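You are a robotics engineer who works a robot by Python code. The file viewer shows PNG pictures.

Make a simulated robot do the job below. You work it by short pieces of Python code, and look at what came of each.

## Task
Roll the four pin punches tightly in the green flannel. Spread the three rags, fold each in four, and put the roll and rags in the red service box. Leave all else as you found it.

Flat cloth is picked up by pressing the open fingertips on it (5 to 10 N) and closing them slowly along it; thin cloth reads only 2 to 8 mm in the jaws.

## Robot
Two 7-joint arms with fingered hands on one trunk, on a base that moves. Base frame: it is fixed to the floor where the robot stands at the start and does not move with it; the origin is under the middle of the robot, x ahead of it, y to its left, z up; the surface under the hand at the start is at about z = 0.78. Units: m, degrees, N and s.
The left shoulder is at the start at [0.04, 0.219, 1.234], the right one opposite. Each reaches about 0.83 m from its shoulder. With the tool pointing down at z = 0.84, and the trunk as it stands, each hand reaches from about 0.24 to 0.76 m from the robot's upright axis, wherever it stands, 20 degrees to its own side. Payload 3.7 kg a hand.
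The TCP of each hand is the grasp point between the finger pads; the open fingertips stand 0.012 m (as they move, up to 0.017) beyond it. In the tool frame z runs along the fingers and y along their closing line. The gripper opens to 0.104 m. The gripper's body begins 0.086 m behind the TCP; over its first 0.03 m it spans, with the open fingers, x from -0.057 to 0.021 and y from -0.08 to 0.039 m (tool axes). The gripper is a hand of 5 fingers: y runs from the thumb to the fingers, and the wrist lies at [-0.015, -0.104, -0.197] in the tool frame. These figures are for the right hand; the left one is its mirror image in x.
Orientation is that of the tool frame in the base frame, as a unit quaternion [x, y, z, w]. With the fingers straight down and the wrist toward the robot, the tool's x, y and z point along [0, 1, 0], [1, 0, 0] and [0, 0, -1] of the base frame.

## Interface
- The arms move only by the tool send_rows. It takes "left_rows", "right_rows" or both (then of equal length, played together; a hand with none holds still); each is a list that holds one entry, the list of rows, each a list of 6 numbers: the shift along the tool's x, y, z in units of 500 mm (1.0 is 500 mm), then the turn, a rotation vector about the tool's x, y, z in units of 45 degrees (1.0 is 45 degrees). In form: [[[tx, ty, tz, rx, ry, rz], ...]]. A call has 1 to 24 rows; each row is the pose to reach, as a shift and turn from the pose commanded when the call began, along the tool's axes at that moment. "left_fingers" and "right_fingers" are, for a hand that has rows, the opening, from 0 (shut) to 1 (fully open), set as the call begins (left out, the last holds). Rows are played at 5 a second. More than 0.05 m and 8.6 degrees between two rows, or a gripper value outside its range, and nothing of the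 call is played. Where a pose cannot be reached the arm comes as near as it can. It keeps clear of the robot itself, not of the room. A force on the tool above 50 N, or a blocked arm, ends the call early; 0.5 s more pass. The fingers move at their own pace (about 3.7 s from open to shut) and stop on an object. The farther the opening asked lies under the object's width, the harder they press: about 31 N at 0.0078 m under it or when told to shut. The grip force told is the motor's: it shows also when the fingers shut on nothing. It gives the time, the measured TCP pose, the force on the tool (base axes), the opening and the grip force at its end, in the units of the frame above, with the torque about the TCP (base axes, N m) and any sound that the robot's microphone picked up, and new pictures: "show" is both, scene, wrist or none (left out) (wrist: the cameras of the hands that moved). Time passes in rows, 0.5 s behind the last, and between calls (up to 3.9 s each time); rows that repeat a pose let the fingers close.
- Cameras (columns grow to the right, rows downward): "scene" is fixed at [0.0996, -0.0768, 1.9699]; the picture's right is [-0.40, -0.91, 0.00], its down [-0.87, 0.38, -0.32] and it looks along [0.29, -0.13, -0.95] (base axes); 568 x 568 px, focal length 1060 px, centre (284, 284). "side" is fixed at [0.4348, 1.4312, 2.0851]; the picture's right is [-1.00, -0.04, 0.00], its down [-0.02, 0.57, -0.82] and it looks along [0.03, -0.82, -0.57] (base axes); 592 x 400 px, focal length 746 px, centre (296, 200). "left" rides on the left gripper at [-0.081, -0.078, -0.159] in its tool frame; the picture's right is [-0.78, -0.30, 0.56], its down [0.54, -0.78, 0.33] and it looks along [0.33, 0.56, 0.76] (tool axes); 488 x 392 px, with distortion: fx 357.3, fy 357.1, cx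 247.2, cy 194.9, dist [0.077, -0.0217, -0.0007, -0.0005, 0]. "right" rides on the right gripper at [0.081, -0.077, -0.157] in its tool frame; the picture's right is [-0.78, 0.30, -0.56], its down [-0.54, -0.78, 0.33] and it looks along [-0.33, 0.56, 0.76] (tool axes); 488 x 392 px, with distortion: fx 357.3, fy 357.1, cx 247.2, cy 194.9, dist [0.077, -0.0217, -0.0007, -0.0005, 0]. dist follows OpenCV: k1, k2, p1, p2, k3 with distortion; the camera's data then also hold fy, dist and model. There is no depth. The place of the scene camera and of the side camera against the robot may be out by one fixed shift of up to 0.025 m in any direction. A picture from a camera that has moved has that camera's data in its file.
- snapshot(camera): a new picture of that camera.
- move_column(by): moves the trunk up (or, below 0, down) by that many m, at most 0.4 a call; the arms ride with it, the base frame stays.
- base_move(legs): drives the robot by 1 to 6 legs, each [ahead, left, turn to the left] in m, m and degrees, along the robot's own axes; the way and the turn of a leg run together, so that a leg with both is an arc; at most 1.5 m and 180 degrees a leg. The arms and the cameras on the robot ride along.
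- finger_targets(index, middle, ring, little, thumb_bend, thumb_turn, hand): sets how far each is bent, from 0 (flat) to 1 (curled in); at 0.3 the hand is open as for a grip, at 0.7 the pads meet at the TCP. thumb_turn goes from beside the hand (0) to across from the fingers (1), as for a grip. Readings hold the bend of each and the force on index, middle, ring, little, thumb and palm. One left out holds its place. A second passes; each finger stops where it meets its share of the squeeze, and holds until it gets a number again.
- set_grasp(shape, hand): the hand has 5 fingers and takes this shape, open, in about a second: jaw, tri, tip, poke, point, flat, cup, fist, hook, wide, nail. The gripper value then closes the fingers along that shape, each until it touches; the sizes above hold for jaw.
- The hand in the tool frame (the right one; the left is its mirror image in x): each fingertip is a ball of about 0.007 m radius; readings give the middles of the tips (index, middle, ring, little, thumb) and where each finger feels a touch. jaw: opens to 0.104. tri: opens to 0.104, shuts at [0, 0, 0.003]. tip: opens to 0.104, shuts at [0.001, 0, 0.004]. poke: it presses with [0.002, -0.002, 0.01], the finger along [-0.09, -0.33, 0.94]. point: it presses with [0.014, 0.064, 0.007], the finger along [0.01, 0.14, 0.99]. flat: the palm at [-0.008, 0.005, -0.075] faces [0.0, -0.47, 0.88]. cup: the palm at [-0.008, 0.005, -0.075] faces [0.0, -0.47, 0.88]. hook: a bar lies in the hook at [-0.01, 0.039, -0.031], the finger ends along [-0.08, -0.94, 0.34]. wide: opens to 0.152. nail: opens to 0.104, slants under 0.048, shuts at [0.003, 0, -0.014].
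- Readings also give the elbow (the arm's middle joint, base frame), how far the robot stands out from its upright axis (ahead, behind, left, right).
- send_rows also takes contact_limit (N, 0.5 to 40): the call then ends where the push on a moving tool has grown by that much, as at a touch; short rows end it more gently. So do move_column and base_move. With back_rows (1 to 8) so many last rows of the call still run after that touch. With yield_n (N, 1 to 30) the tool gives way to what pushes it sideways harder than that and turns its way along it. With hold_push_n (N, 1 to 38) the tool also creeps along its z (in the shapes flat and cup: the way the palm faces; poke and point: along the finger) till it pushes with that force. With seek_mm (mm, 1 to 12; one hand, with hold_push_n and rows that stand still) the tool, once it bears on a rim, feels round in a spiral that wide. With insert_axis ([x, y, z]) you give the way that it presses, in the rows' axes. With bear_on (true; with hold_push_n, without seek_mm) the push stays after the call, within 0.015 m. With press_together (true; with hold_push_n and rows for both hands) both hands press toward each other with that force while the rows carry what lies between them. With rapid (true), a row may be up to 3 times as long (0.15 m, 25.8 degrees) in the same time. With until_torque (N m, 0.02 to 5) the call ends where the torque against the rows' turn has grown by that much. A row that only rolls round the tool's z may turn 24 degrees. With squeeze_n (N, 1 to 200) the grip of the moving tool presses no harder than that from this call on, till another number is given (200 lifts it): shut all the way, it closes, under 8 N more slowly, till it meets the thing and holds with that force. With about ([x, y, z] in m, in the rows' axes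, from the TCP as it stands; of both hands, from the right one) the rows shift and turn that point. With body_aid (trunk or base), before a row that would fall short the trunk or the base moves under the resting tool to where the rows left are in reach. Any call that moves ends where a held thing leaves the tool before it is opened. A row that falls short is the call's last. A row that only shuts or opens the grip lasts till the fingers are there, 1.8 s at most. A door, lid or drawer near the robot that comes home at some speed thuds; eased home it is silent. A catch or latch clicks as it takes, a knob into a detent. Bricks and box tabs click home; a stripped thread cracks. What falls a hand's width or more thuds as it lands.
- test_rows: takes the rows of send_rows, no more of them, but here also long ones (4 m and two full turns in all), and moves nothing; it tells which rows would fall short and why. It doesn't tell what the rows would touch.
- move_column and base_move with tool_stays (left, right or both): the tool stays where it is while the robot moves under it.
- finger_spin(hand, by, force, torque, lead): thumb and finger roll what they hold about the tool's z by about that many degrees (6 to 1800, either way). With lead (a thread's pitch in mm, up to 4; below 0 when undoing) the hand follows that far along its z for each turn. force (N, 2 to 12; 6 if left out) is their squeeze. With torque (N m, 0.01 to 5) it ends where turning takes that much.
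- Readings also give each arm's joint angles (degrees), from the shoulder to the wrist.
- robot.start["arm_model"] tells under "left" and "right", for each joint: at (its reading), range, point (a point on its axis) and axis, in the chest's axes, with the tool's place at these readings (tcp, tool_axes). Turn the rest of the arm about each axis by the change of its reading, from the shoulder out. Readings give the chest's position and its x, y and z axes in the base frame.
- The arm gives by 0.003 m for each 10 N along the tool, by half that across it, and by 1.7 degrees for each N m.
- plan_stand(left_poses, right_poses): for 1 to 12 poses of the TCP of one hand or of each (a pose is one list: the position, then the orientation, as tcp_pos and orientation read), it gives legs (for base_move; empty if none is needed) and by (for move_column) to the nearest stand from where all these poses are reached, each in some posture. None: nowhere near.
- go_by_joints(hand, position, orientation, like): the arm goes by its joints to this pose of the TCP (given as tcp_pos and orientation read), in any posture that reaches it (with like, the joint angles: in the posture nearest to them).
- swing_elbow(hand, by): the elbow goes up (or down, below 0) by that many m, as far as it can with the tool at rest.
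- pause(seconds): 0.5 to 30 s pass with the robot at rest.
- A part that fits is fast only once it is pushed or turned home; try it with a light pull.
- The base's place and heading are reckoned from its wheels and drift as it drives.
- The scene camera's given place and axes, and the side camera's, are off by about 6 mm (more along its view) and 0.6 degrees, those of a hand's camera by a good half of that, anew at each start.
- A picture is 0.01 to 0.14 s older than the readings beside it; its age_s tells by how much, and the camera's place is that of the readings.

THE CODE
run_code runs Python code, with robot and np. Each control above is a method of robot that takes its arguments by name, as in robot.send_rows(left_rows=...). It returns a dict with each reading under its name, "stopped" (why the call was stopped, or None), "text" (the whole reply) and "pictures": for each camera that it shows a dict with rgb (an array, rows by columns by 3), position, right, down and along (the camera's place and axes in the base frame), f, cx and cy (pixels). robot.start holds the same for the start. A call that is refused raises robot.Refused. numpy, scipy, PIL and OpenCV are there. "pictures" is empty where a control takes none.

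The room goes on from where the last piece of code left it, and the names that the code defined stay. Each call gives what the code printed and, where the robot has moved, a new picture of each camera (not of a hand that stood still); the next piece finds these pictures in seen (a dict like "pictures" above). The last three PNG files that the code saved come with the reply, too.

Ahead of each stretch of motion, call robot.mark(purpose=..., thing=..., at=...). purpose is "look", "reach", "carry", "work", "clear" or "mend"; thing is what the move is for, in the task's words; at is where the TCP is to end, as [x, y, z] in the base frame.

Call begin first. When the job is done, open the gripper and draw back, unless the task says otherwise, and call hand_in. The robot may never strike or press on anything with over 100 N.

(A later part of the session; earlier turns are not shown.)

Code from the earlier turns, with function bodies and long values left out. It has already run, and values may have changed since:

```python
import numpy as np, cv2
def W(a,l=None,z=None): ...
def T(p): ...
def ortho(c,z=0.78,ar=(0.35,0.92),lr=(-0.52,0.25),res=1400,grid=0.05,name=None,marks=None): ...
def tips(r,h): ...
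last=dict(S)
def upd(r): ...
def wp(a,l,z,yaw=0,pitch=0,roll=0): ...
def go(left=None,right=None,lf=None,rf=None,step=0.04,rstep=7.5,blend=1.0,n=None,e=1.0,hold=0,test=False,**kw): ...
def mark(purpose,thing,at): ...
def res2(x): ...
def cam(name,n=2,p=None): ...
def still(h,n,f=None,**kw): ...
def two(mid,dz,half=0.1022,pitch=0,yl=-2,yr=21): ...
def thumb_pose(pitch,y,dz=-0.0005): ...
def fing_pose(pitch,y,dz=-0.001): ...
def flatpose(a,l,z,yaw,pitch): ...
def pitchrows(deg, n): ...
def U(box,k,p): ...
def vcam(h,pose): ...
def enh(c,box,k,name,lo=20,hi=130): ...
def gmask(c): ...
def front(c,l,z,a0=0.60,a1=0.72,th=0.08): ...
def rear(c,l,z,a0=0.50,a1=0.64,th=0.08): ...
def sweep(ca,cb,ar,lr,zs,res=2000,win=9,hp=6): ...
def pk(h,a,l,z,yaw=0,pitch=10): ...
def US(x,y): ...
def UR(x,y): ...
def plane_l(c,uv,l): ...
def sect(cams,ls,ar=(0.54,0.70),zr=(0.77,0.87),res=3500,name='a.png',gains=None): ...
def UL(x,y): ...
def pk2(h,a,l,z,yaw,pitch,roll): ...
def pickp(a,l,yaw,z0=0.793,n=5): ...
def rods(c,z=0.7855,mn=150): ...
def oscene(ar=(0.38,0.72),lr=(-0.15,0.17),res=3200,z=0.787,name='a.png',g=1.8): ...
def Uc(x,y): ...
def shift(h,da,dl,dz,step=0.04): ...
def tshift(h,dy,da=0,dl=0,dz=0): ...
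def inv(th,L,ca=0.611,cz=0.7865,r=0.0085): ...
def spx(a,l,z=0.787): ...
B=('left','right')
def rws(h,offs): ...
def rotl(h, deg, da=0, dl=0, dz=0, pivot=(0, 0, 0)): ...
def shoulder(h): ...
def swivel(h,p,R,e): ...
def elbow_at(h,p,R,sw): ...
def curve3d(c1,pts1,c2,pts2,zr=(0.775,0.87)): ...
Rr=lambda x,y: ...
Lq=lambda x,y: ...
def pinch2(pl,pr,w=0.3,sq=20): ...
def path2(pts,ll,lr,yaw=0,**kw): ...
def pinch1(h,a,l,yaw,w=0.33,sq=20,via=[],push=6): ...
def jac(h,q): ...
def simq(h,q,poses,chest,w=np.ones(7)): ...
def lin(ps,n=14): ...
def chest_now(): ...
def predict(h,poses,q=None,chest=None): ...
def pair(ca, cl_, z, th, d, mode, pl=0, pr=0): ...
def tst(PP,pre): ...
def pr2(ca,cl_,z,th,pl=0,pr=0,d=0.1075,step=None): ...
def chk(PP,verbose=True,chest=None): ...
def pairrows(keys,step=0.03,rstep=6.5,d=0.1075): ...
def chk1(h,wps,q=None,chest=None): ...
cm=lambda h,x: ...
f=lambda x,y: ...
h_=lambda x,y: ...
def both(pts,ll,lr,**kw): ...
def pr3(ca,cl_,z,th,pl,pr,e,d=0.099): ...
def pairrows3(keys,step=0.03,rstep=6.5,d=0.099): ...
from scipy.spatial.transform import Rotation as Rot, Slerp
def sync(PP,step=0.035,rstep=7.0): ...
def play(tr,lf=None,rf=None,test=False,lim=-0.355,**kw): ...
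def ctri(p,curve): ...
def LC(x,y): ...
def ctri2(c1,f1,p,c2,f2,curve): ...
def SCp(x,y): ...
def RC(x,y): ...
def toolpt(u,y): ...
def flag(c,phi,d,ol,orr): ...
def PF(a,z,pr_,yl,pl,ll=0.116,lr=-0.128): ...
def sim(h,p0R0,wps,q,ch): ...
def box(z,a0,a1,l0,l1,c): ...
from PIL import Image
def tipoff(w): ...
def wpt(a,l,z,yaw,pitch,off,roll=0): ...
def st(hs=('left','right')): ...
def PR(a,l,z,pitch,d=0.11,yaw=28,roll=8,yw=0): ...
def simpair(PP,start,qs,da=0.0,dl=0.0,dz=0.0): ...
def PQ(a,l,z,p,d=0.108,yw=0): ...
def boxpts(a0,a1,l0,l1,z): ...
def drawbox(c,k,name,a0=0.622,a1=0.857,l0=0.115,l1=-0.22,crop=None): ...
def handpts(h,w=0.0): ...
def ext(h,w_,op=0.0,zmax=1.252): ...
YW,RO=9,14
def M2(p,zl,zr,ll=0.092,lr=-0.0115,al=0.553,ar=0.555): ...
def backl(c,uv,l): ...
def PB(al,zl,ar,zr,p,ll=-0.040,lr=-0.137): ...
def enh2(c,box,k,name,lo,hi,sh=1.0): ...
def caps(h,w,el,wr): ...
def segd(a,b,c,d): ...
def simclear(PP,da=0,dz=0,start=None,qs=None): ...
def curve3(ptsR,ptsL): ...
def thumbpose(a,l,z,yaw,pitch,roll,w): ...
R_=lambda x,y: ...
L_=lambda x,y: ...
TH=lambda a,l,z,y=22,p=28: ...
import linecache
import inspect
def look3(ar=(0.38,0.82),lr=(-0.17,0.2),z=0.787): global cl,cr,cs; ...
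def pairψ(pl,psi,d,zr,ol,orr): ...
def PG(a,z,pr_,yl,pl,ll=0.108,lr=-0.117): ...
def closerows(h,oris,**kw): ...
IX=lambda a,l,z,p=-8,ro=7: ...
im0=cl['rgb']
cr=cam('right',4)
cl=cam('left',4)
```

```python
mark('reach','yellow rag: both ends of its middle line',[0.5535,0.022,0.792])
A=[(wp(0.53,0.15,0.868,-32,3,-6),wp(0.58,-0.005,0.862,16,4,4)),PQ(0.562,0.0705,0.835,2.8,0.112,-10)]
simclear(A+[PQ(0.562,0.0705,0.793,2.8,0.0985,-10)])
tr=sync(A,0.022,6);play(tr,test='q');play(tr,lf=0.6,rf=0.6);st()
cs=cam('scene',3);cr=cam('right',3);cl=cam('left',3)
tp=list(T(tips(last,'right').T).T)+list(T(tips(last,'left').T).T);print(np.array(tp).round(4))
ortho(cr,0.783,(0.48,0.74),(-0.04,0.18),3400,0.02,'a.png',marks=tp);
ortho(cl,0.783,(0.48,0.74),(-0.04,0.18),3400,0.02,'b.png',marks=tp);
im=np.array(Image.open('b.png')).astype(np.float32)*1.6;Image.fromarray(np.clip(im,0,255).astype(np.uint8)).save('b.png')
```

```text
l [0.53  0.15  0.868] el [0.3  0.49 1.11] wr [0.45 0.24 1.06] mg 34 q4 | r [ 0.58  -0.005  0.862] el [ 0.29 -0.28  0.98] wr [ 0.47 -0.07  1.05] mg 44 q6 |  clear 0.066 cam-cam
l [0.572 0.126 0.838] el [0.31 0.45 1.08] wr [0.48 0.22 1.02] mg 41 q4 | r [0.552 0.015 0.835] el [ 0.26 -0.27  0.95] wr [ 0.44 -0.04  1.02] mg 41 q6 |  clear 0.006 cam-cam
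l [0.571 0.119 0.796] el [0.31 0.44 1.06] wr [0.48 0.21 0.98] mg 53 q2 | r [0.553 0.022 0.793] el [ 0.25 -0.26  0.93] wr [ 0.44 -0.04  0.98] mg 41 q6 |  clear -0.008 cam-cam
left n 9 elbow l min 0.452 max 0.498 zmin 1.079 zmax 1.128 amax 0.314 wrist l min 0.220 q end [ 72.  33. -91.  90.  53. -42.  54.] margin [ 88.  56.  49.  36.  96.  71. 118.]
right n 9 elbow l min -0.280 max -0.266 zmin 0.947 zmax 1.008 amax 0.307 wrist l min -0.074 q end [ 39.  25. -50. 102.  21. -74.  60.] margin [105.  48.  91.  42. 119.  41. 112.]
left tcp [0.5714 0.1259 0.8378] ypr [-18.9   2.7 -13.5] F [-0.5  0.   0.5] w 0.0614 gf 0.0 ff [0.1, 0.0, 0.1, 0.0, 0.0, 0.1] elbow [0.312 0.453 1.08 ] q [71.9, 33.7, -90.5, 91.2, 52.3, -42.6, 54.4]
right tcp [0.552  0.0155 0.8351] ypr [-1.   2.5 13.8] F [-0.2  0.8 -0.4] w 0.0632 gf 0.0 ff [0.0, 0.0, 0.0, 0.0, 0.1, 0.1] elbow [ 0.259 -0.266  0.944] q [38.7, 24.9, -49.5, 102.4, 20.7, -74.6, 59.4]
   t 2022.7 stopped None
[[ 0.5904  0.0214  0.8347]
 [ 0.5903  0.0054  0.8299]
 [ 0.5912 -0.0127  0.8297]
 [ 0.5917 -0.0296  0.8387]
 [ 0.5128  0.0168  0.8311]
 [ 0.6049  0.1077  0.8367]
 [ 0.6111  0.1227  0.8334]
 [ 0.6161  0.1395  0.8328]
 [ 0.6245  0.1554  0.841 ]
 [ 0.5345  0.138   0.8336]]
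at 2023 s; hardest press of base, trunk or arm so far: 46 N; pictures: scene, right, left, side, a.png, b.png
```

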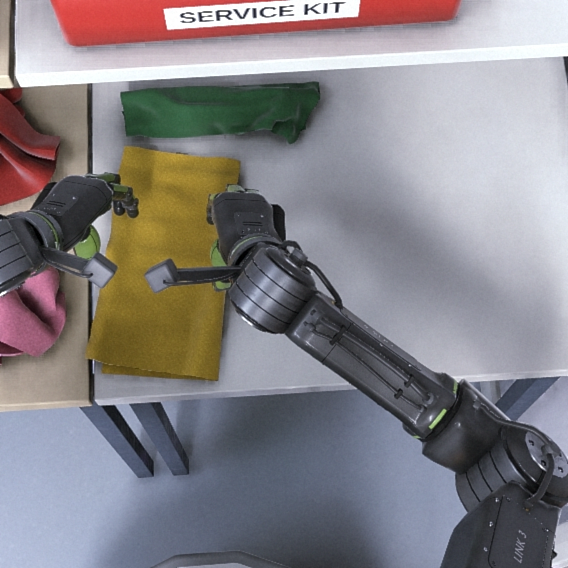

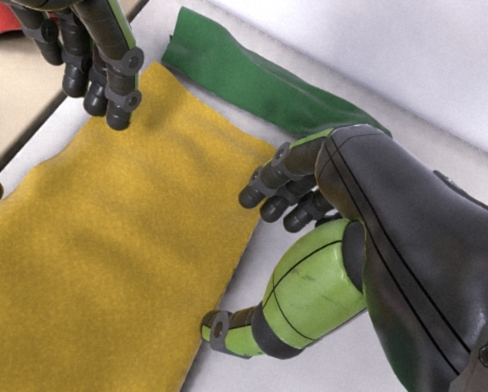

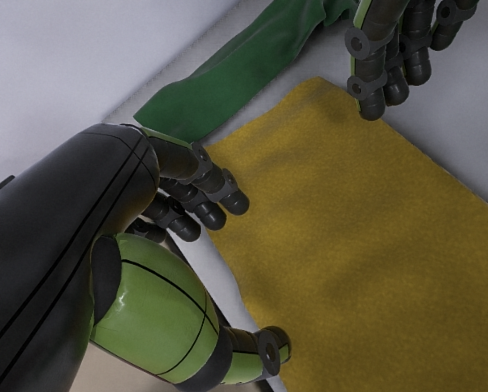

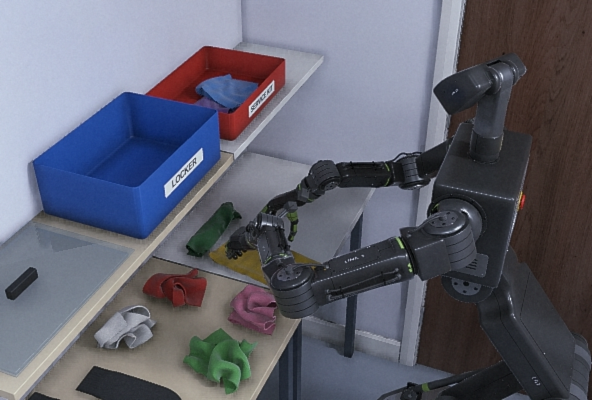

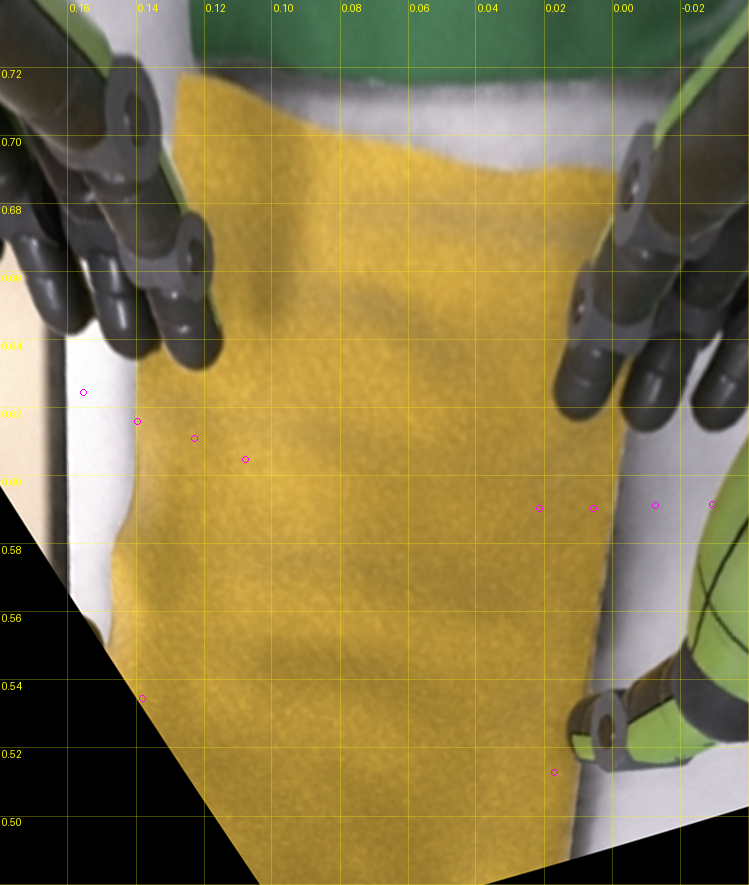

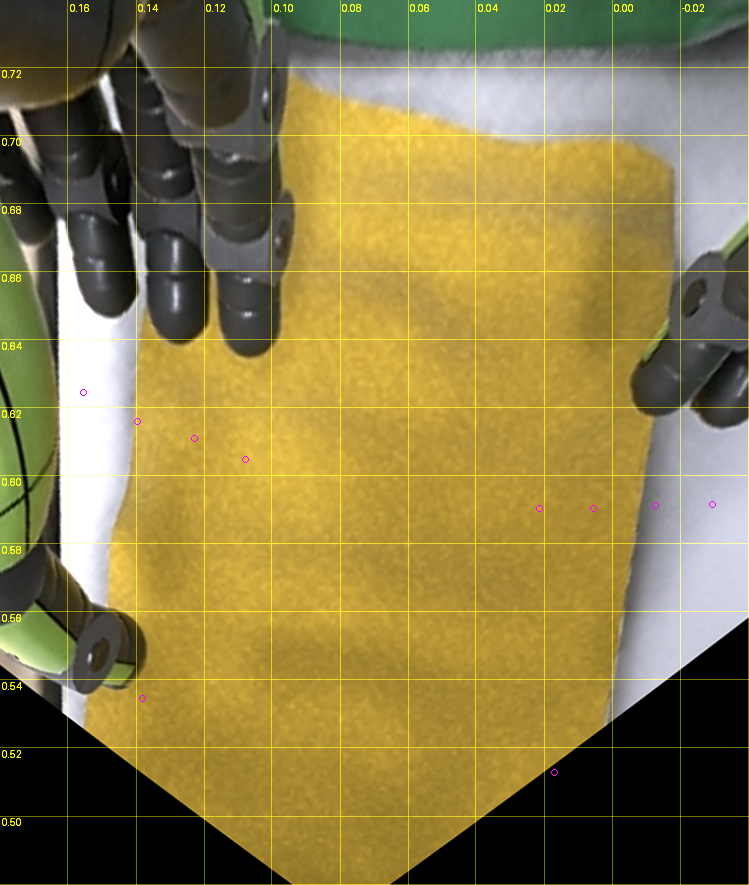

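```python
D=0.0995
play(sync([PQ(0.562,0.0705,0.812,2.8,D,-10),PQ(0.562,0.0705,0.796,2.8,D,-10)],0.013,5));st()
still(B,6,None,hold_push_n=6);st()
for h in B: print(T(tips(last,h).T).T.round(4))
sch=[2.8,2.9,3.1,3.3,3.6,4.0,4.5,5.2,6.1,7.2,8,8,8,8]
rows={}
for k,h in enumerate(B):
    R0=PQ(0,0,0,2.8,D,-10)[k][1];rr=[]
    for p in sch:
        rv=Rot.from_matrix(R0.T@PQ(0,0,0,p,D,-10)[k][1]).as_rotvec(degrees=True)/45
        rr.append([0,0,0]+[float(x) for x in rv])
    rows[h+'_rows']=[rr];rows[h+'_fingers']=0.0
upd(robot.send_rows(**rows,hold_push_n=6,squeeze_n=22));st()
cs=cam('scene',2);cr=cam('right',2);cl=cam('left',2)
Image.fromarray(np.hstack([np.clip(cl['rgb']*1.5,0,255).astype(np.uint8),cr['rgb']])).resize((1952,784),Image.LANCZOS).save('b.png')
oscene((0.38,0.74),(-0.08,0.22),2800,0.784,'c.png',1.6)
```

```text
left tcp [0.5714 0.1198 0.7993] ypr [-19.1   2.7 -13.4] F [-0.5 -0.2  0.5] w 0.0614 gf 0.1 ff [0.0, 0.1, 0.1, 0.0, 0.1, 0.0] elbow [0.312 0.44  1.058] q [67.5, 31.2, -91.0, 86.9, 48.1, -39.4, 55.1]
right tcp [0.5531 0.0214 0.7958] ypr [-0.9  3.  13.1] F [-0.4  1.1  0.1] w 0.0632 gf 0.0 ff [0.1, 0.0, 0.0, 0.1, 0.0, 0.0] elbow [ 0.251 -0.259  0.934] q [36.3, 23.8, -52.1, 97.8, 16.7, -68.9, 60.3]
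   t 2024.1 stopped None
left tcp [0.5709 0.1179 0.7958] ypr [-19.1   2.7 -13.4] F [0.1 0.8 5.6] w 0.0611 gf 0.0 ff [0.0, 0.0, 0.0, 0.0, 0.0, 0.0] elbow [0.311 0.438 1.056] q [67.1, 30.7, -91.0, 86.1, 48.1, -39.0, 54.8]
right tcp [0.554  0.0231 0.7912] ypr [-1.   3.3 13.2] F [-0.7 -0.4  6.6] w 0.0632 gf 0.0 ff [0.0, 0.0, 0.0, 0.0, 0.0, 0.0] elbow [ 0.25  -0.257  0.933] q [36.0, 23.3, -52.2, 96.7, 16.0, -67.8, 60.3]
   t 2025.5 stopped None
[[0.6043 0.0996 0.7948]
 [0.6105 0.1146 0.7915]
 [0.6156 0.1314 0.7909]
 [0.624  0.1473 0.7991]
 [0.534  0.1301 0.7916]]
[[ 0.5923  0.029   0.7914]
 [ 0.5923  0.0129  0.7867]
 [ 0.5932 -0.0051  0.7866]
 [ 0.5936 -0.0219  0.7959]
 [ 0.5139  0.0252  0.7857]]
left tcp [0.5707 0.1169 0.7969] ypr [-18.8   8.1 -12.8] F [-1.4 -0.2  6.7] w 0.0 gf 21.9 ff [0.0, 0.0, 0.0, 0.1, 0.0, 0.0] elbow [0.301 0.446 1.042] q [63.4, 32.2, -88.4, 89.4, 36.8, -37.7, 60.5]
right tcp [0.5538 0.0246 0.7914] ypr [-0.6  8.1 12.7] F [-0.6  2.4  5.8] w 0.0 gf 22.1 ff [0.1, 0.1, 0.1, 0.1, 0.0, 0.1] elbow [ 0.241 -0.26   0.926] q [33.9, 23.7, -53.0, 98.5, 9.7, -65.2, 62.1]
   t 2031.3 stopped None
at 2031 s; hardest press of base, trunk or arm so far: 46 N; pictures: scene, right, left, side, b.png, c.png
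```

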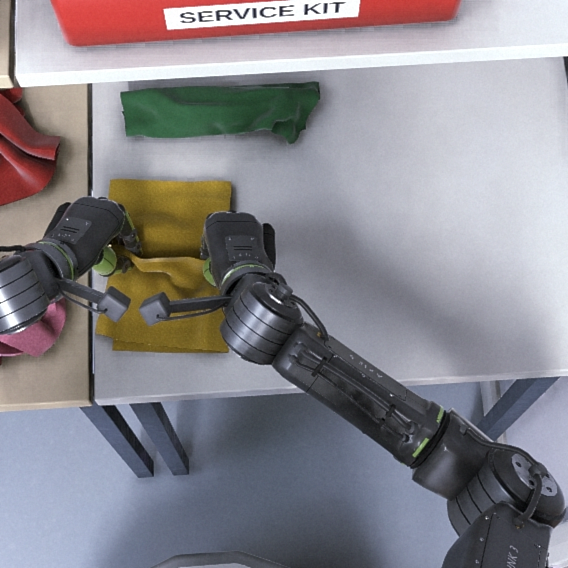

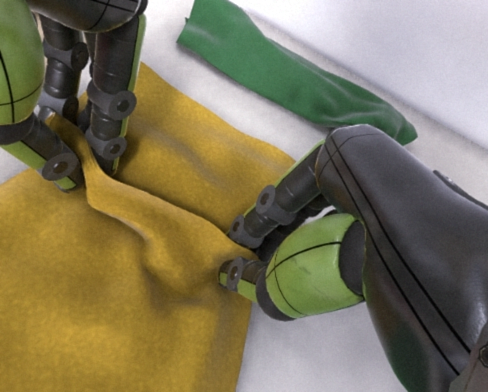

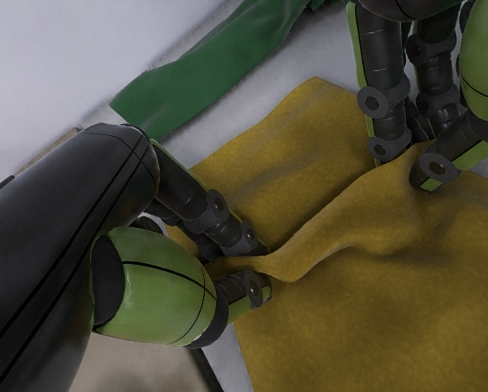

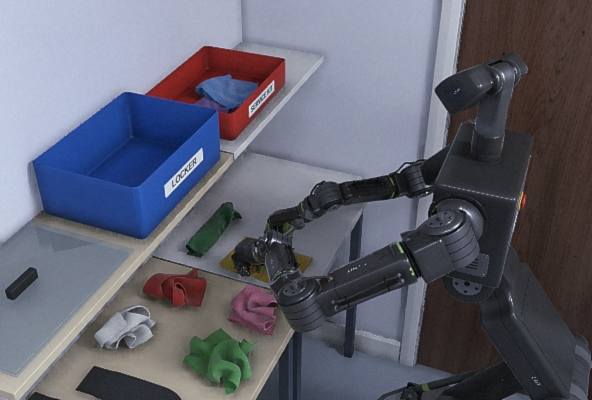

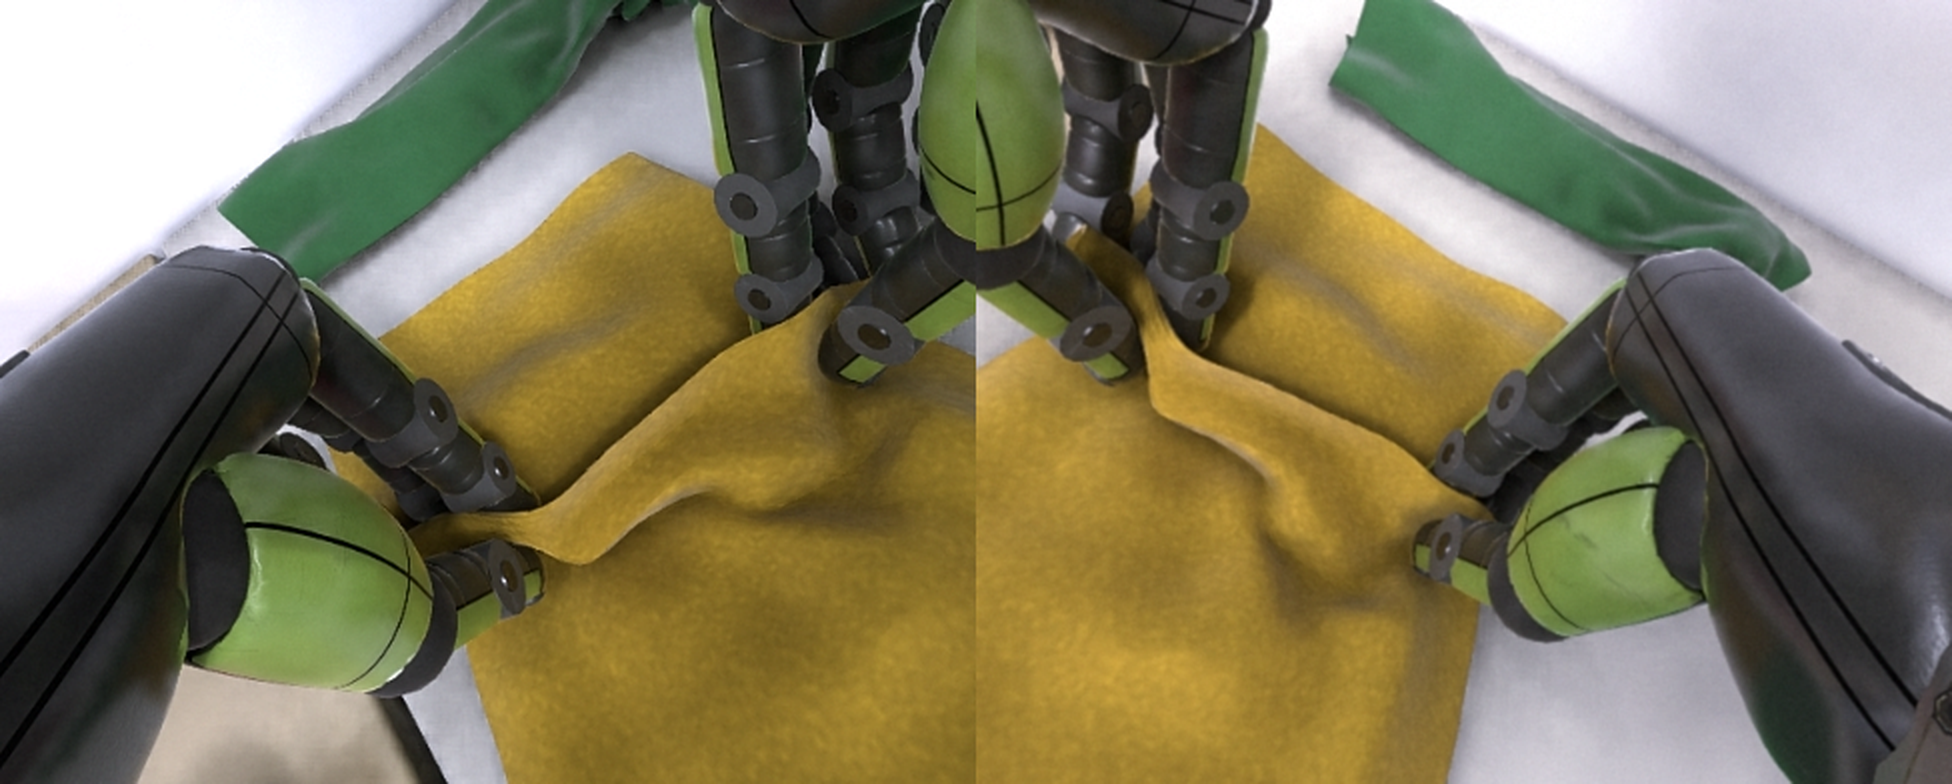

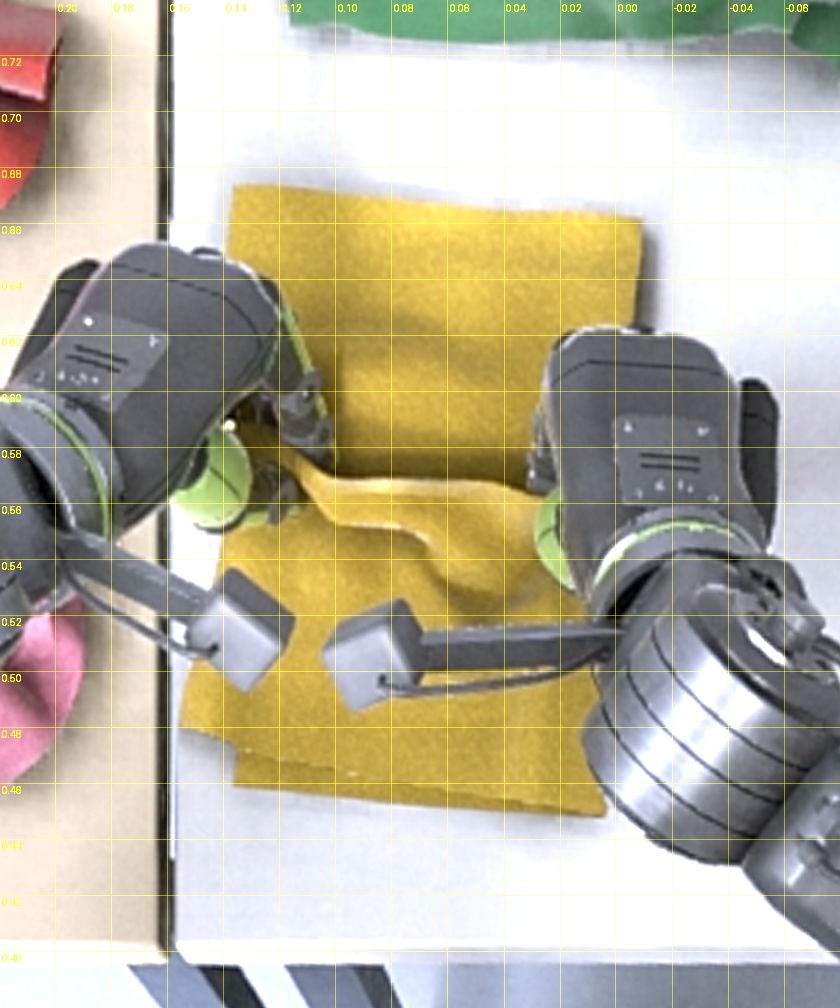

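```python
D=0.0965
mark('work','yellow rag: second fold by lifting its middle',[0.53,-0.02,0.96])
tr=sync([PQ(0.560,0.069,0.83,8,D,-9),PQ(0.55,0.055,0.87,9,D,-5),PQ(0.535,0.03,0.90,12,D,0)],0.02,5);play(tr,test='q');play(tr);st()
upd(robot.move_column(by=0.06));st();print(T(chest_now()[0]))
cs=cam('scene',2);cr=cam('right',2);cl=cam('left',2);cd=cam('side',4)
Image.fromarray(np.hstack([np.clip(cl['rgb']*1.4,0,255).astype(np.uint8),cr['rgb']])).resize((1952,784),Image.LANCZOS).save('b.png')
enh2(cd,(215,150,355,290),6,'c.png',10,170,0.6)
enh2(cd,(150,30,310,150),7,'a.png',10,170,0.6)
```

```text
left n 8 elbow l min 0.436 max 0.453 zmin 1.045 zmax 1.064 amax 0.316 wrist l min 0.156 q end [ 68.  30. -83. 108.  27. -65.  79.] margin [102.  53.  59.  36. 126.  50.  93.]
right n 8 elbow l min -0.323 max -0.260 zmin 0.930 zmax 0.973 amax 0.252 wrist l min -0.096 q end [ 39.  37. -47. 115.  27. -69.  52.] margin [101.  47.  94.  29. 137.  44. 110.]
left tcp [0.5348 0.0784 0.9   ] ypr [ -9.4  12.1 -12. ] F [-0.4 -2.2  0.2] w 0.0 gf 21.6 ff [0.0, 0.1, 0.0, 0.1, 0.1, 0.0] elbow [0.314 0.437 1.06 ] q [67.7, 30.4, -82.8, 109.6, 26.6, -65.1, 79.2]
right tcp [ 0.5351 -0.0194  0.8964] ypr [ 8.9 11.9 11.8] F [-0.4  3.3 -0.3] w 0.0 gf 21.7 ff [0.0, 0.0, 0.0, 0.0, 0.1, 0.0] elbow [ 0.242 -0.324  0.97 ] q [39.1, 36.6, -47.2, 115.8, 26.1, -69.8, 52.5]
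   t 2033.3 stopped None
left tcp [0.5353 0.0785 0.9584] ypr [ -9.4  11.8 -12.1] F [-0.1 -2.3  0.1] w 0.0 gf 22.5 ff [0.0, 0.1, 0.0, 0.1, 0.0, 0.0] elbow [0.315 0.438 1.121] q [67.9, 30.4, -83.1, 109.5, 26.8, -65.0, 79.4]
right tcp [ 0.5352 -0.0185  0.955 ] ypr [ 8.7 11.8 11.8] F [-0.6  3.4 -0.3] w 0.0 gf 18.7 ff [0.1, 0.0, 0.0, 0.0, 0.0, 0.0] elbow [ 0.242 -0.323  1.029] q [38.9, 36.5, -47.2, 115.9, 25.9, -69.8, 52.6]
   t 2034.7 stopped None
[0.0219 0.068  1.2248]
at 2036 s; hardest press of base, trunk or arm so far: 46 N; pictures: scene, right, left, side, b.png, c.png, a.png
```

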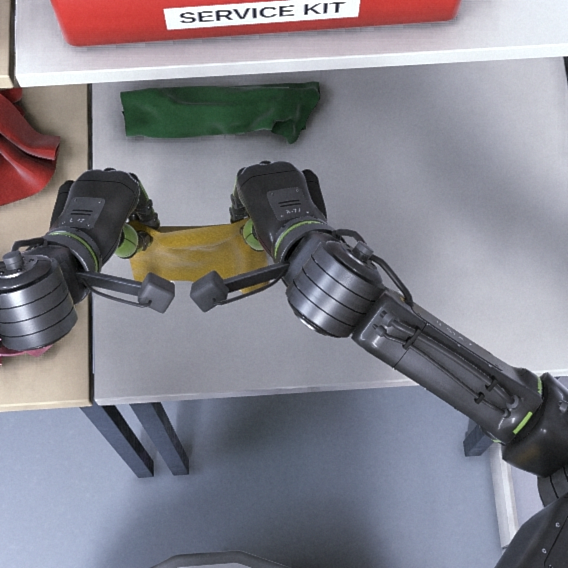

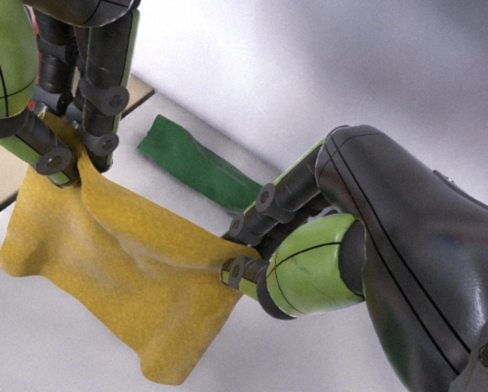

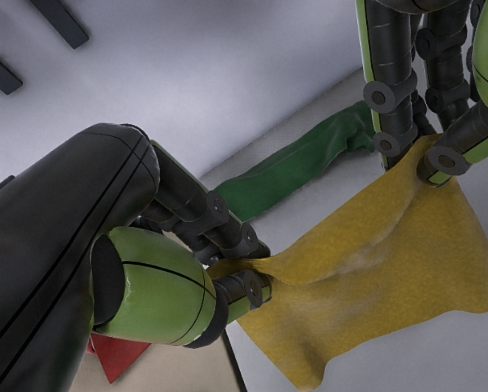

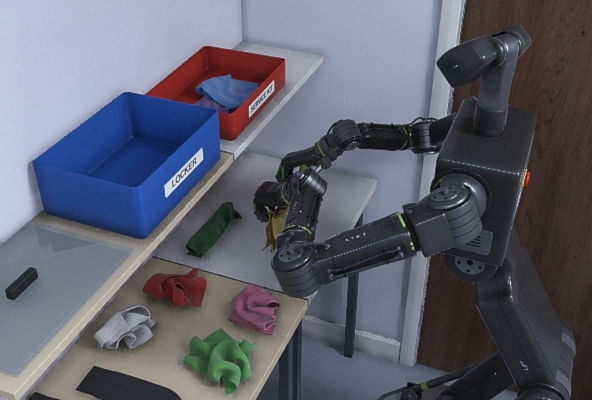

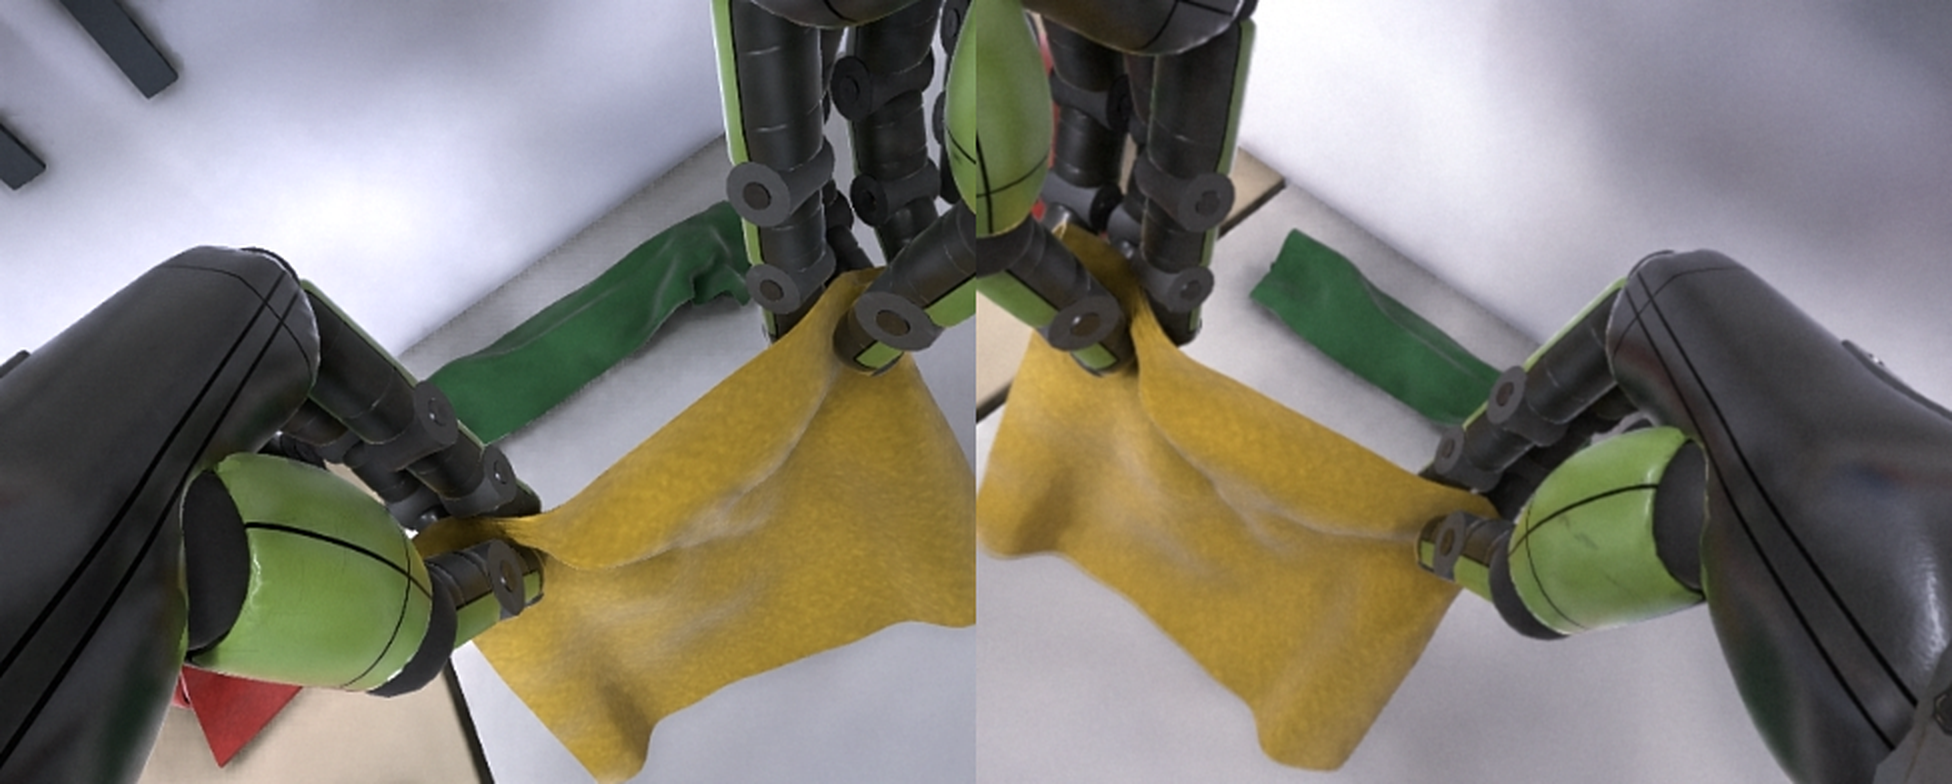

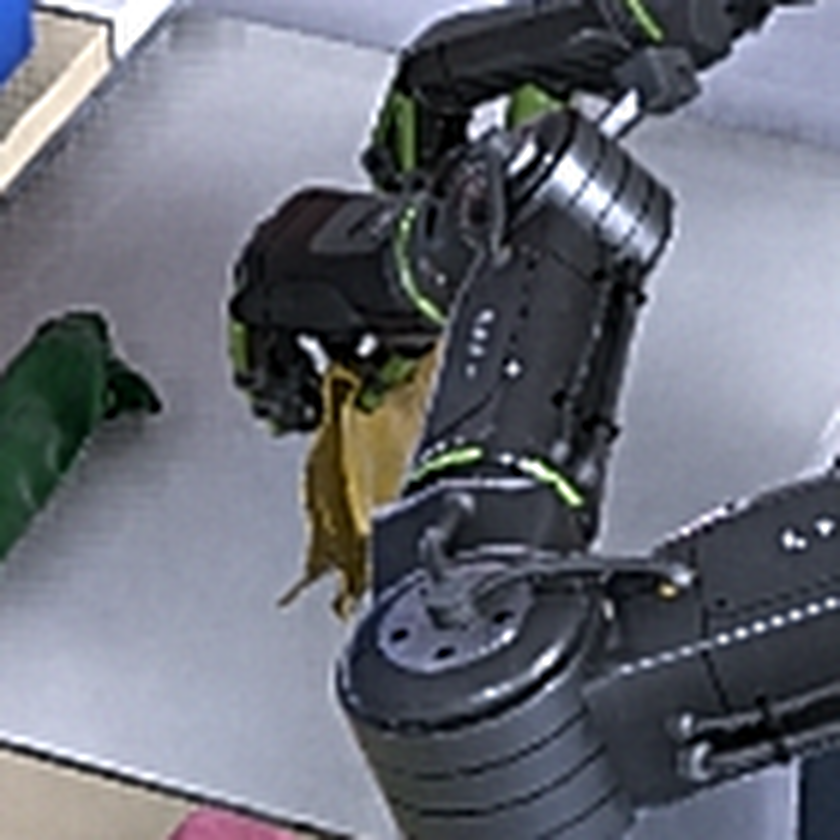

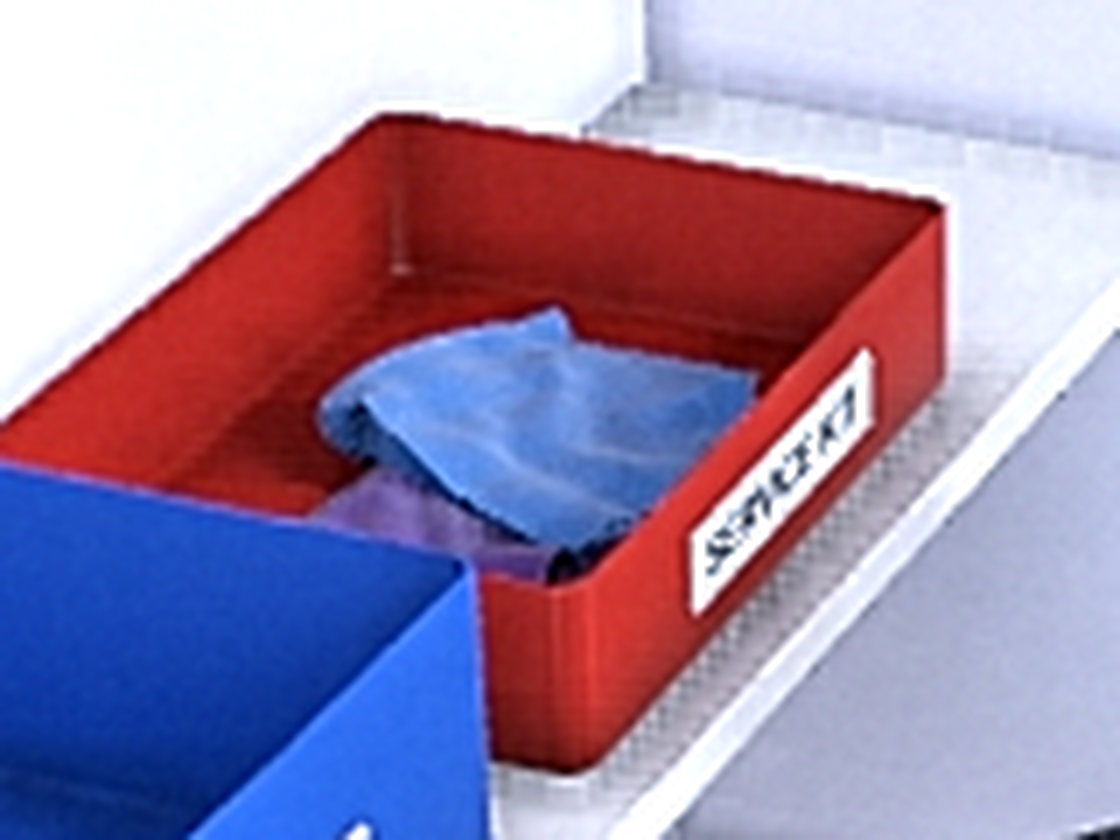

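```python
D=0.0955;C=-0.004
PP=[PQ(0.522,0.01,1.12,26,D),PQ(0.538,C,1.287,37,D)]
qs=simclear(PP)
d_=W(0.07,0,0)-W(0,0,0);s1=[(p[0]+d_,p[1]) for p in PP[-1]]
P2=[PQ(0.645,C,1.285,29,D),PQ(0.685,C,1.272,24,D),PQ(0.72,C,1.247,21,D),PQ(0.745,C,1.228,19,D),PQ(0.77,C,1.213,17,D)]
simclear(P2,0.07,0,s1,qs)
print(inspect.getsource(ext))
for w_ in P2: print('R',ext('right',w_[1],0.25,1.26),'|| L',ext('left',w_[0],0.25,1.26),'||',ext('left',w_[0],0.25,1.335))
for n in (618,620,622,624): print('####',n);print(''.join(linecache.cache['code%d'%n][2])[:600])
```

```text
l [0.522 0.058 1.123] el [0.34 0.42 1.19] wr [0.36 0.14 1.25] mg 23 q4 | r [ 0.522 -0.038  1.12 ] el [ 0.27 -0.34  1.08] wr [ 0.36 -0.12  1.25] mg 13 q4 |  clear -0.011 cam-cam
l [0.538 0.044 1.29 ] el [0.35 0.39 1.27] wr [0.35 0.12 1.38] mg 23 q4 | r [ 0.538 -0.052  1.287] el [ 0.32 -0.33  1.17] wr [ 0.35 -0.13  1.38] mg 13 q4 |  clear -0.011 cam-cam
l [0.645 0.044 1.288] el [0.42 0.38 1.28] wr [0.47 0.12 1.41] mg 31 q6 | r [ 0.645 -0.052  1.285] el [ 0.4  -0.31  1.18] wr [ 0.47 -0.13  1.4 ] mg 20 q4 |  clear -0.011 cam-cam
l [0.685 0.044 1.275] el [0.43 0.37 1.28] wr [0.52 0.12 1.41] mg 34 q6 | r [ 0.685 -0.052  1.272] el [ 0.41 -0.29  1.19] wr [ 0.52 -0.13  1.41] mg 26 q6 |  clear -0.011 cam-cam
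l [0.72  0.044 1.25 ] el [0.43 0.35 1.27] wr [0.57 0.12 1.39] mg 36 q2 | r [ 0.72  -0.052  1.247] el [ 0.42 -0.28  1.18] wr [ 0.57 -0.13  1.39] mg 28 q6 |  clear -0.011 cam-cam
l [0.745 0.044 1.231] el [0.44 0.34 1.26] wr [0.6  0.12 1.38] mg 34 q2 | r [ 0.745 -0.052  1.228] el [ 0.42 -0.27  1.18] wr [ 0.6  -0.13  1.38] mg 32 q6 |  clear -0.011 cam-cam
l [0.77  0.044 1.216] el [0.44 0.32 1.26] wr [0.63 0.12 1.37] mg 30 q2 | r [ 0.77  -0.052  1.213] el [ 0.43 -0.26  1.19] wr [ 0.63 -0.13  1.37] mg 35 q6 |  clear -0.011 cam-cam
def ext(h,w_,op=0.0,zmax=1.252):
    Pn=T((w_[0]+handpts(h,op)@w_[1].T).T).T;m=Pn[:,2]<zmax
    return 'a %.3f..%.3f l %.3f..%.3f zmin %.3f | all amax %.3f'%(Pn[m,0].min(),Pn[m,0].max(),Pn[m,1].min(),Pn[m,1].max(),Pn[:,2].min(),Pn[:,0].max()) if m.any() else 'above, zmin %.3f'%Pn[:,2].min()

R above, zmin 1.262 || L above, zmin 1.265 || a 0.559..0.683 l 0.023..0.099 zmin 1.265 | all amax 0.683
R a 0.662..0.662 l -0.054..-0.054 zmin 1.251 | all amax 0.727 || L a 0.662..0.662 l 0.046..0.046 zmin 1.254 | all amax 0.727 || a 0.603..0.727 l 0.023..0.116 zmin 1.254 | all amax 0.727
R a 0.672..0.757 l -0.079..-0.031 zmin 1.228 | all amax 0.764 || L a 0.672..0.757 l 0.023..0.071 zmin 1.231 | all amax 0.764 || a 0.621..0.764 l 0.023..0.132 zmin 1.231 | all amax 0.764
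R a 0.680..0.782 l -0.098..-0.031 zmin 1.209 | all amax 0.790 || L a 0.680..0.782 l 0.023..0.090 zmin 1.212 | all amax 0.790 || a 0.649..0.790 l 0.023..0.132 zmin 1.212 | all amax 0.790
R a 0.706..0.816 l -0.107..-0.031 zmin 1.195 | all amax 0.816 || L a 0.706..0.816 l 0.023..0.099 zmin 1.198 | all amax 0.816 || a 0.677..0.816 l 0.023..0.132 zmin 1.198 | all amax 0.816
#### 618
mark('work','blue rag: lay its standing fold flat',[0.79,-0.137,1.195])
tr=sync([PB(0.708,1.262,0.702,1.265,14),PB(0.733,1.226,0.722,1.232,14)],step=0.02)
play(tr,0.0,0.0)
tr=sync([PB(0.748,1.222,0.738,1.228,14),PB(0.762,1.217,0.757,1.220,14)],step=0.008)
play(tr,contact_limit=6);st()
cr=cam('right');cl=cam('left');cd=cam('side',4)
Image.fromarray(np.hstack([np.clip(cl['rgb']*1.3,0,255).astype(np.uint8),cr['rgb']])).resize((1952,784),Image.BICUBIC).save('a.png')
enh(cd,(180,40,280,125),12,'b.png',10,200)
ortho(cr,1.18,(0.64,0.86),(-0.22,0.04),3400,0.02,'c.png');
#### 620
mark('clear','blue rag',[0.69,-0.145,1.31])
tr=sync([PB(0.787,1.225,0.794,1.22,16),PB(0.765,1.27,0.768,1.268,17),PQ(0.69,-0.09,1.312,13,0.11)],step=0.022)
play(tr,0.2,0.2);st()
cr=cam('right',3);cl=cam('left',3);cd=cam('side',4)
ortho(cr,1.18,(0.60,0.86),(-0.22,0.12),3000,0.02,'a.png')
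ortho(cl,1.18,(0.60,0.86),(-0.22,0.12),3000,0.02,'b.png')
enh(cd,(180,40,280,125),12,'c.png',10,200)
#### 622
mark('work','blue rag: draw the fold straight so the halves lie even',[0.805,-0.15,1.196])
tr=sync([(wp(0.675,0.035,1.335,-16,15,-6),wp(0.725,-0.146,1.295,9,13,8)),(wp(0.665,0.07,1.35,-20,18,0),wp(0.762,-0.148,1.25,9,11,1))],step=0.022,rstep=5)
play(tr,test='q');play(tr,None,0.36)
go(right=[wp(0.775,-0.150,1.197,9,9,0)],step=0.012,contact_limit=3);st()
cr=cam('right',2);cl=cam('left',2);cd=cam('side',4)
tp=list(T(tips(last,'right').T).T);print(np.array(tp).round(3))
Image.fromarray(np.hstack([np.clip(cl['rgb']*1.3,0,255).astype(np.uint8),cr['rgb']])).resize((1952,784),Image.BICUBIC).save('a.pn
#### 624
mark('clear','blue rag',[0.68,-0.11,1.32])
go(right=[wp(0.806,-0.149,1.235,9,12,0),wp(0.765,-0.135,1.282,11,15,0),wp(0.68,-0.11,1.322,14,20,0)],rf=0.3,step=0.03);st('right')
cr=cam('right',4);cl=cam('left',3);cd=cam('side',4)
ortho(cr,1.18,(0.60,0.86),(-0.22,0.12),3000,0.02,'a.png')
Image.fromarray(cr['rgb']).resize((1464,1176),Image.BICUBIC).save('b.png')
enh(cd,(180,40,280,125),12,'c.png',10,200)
at 2036 s; hardest press of base, trunk or arm so far: 46 N; pictures: none, as the robot has not moved
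```

```python
mark('carry','folded yellow rag to the red service box',[0.77,-0.052,1.213])
upd(robot.swing_elbow(hand='right',by=-0.04));st('right')
PP=[PQ(0.524,0.018,1.12,26,D),PQ(0.538,C,1.29,37,D)]
tr=sync(PP,0.03,6);play(tr,test='q');play(tr);st()
cd=cam('side',3)
enh(cd,(190,10,360,160),6,'c.png',10,170)
upd(robot.base_move(legs=[[0.07,0,0]]))
A=[PQ(0.645,C,1.288,29,D),PQ(0.685,C,1.274,24,D),PQ(0.718,C,1.247,21,D)]
tr=sync(A,0.017,5);play(tr);st()
cr=cam('right',2);cl=cam('left',2);cd=cam('side',3)
Image.fromarray(np.hstack([np.clip(cl['rgb']*1.4,0,255).astype(np.uint8),cr['rgb']])).resize((1952,784),Image.LANCZOS).save('b.png')
enh(cd,(140,10,340,170),6,'a.png',10,170)
```

```text
right tcp [ 0.5353 -0.0185  0.9553] ypr [ 8.8 11.8 11.9] F [-0.3  4.8 -0.2] w 0.0 gf 15.5 ff [0.0, 0.0, 0.0, 0.0, 0.0, 0.0] elbow [ 0.224 -0.288  0.99 ] q [30.6, 28.5, -35.0, 115.8, 23.1, -74.4, 41.6]
   t 2037.1 stopped None
left n 13 elbow l min 0.394 max 0.437 zmin 1.125 zmax 1.277 amax 0.351 wrist l min 0.122 q end [ 98.  21. -67. 112.  38. -84.  72.] margin [ 72.  44.  64.  24. 126.  31.  92.]
right n 13 elbow l min -0.295 max -0.284 zmin 0.993 zmax 1.134 amax 0.336 wrist l min -0.130 q end [ 68.  28. -23. 123.  37. -96.  38.] margin [ 97.  51. 113.  15. 127.  19. 129.]
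left tcp [0.5382 0.0445 1.2927] ypr [-11.1  36.3  -7.2] F [0. 0. 0.] w 0.0 gf 21.6 ff [0.1, 0.0, 0.0, 0.0, 0.1, 0.1] elbow [0.349 0.395 1.278] q [98.5, 21.7, -66.7, 112.3, 38.1, -84.3, 72.4]
right tcp [ 0.5389 -0.0521  1.2908] ypr [11.4 36.3  7.3] F [ 0.   1.6 -0.5] w 0.0 gf 9.5 ff [0.1, 0.1, 0.0, 0.2, 0.0, 0.0] elbow [ 0.337 -0.284  1.137] q [68.2, 27.4, -22.8, 122.8, 36.9, -96.2, 37.7]
   t 2040.9 stopped None
left tcp [0.7159 0.044  1.2503] ypr [ -9.8  21.1 -10.2] F [-0.1  0.3  0.2] w 0.0 gf 21.7 ff [0.1, 0.0, 0.1, 0.0, 0.0, 0.0] elbow [0.431 0.356 1.267] q [96.2, 14.2, -66.6, 80.0, 50.7, -72.1, 55.1]
right tcp [ 0.7166 -0.0514  1.2478] ypr [ 9.8 21.  10.5] F [-0.5  1.4 -0.5] w 0.0 gf 9.5 ff [0.0, 0.0, 0.1, 0.1, 0.0, 0.1] elbow [ 0.426 -0.25   1.158] q [73.5, 21.4, -26.8, 91.2, 40.1, -89.1, 27.6]
   t 2045.5 stopped None
at 2046 s; hardest press of base, trunk or arm so far: 46 N; pictures: scene, right, left, side, c.png, b.png, a.png
```

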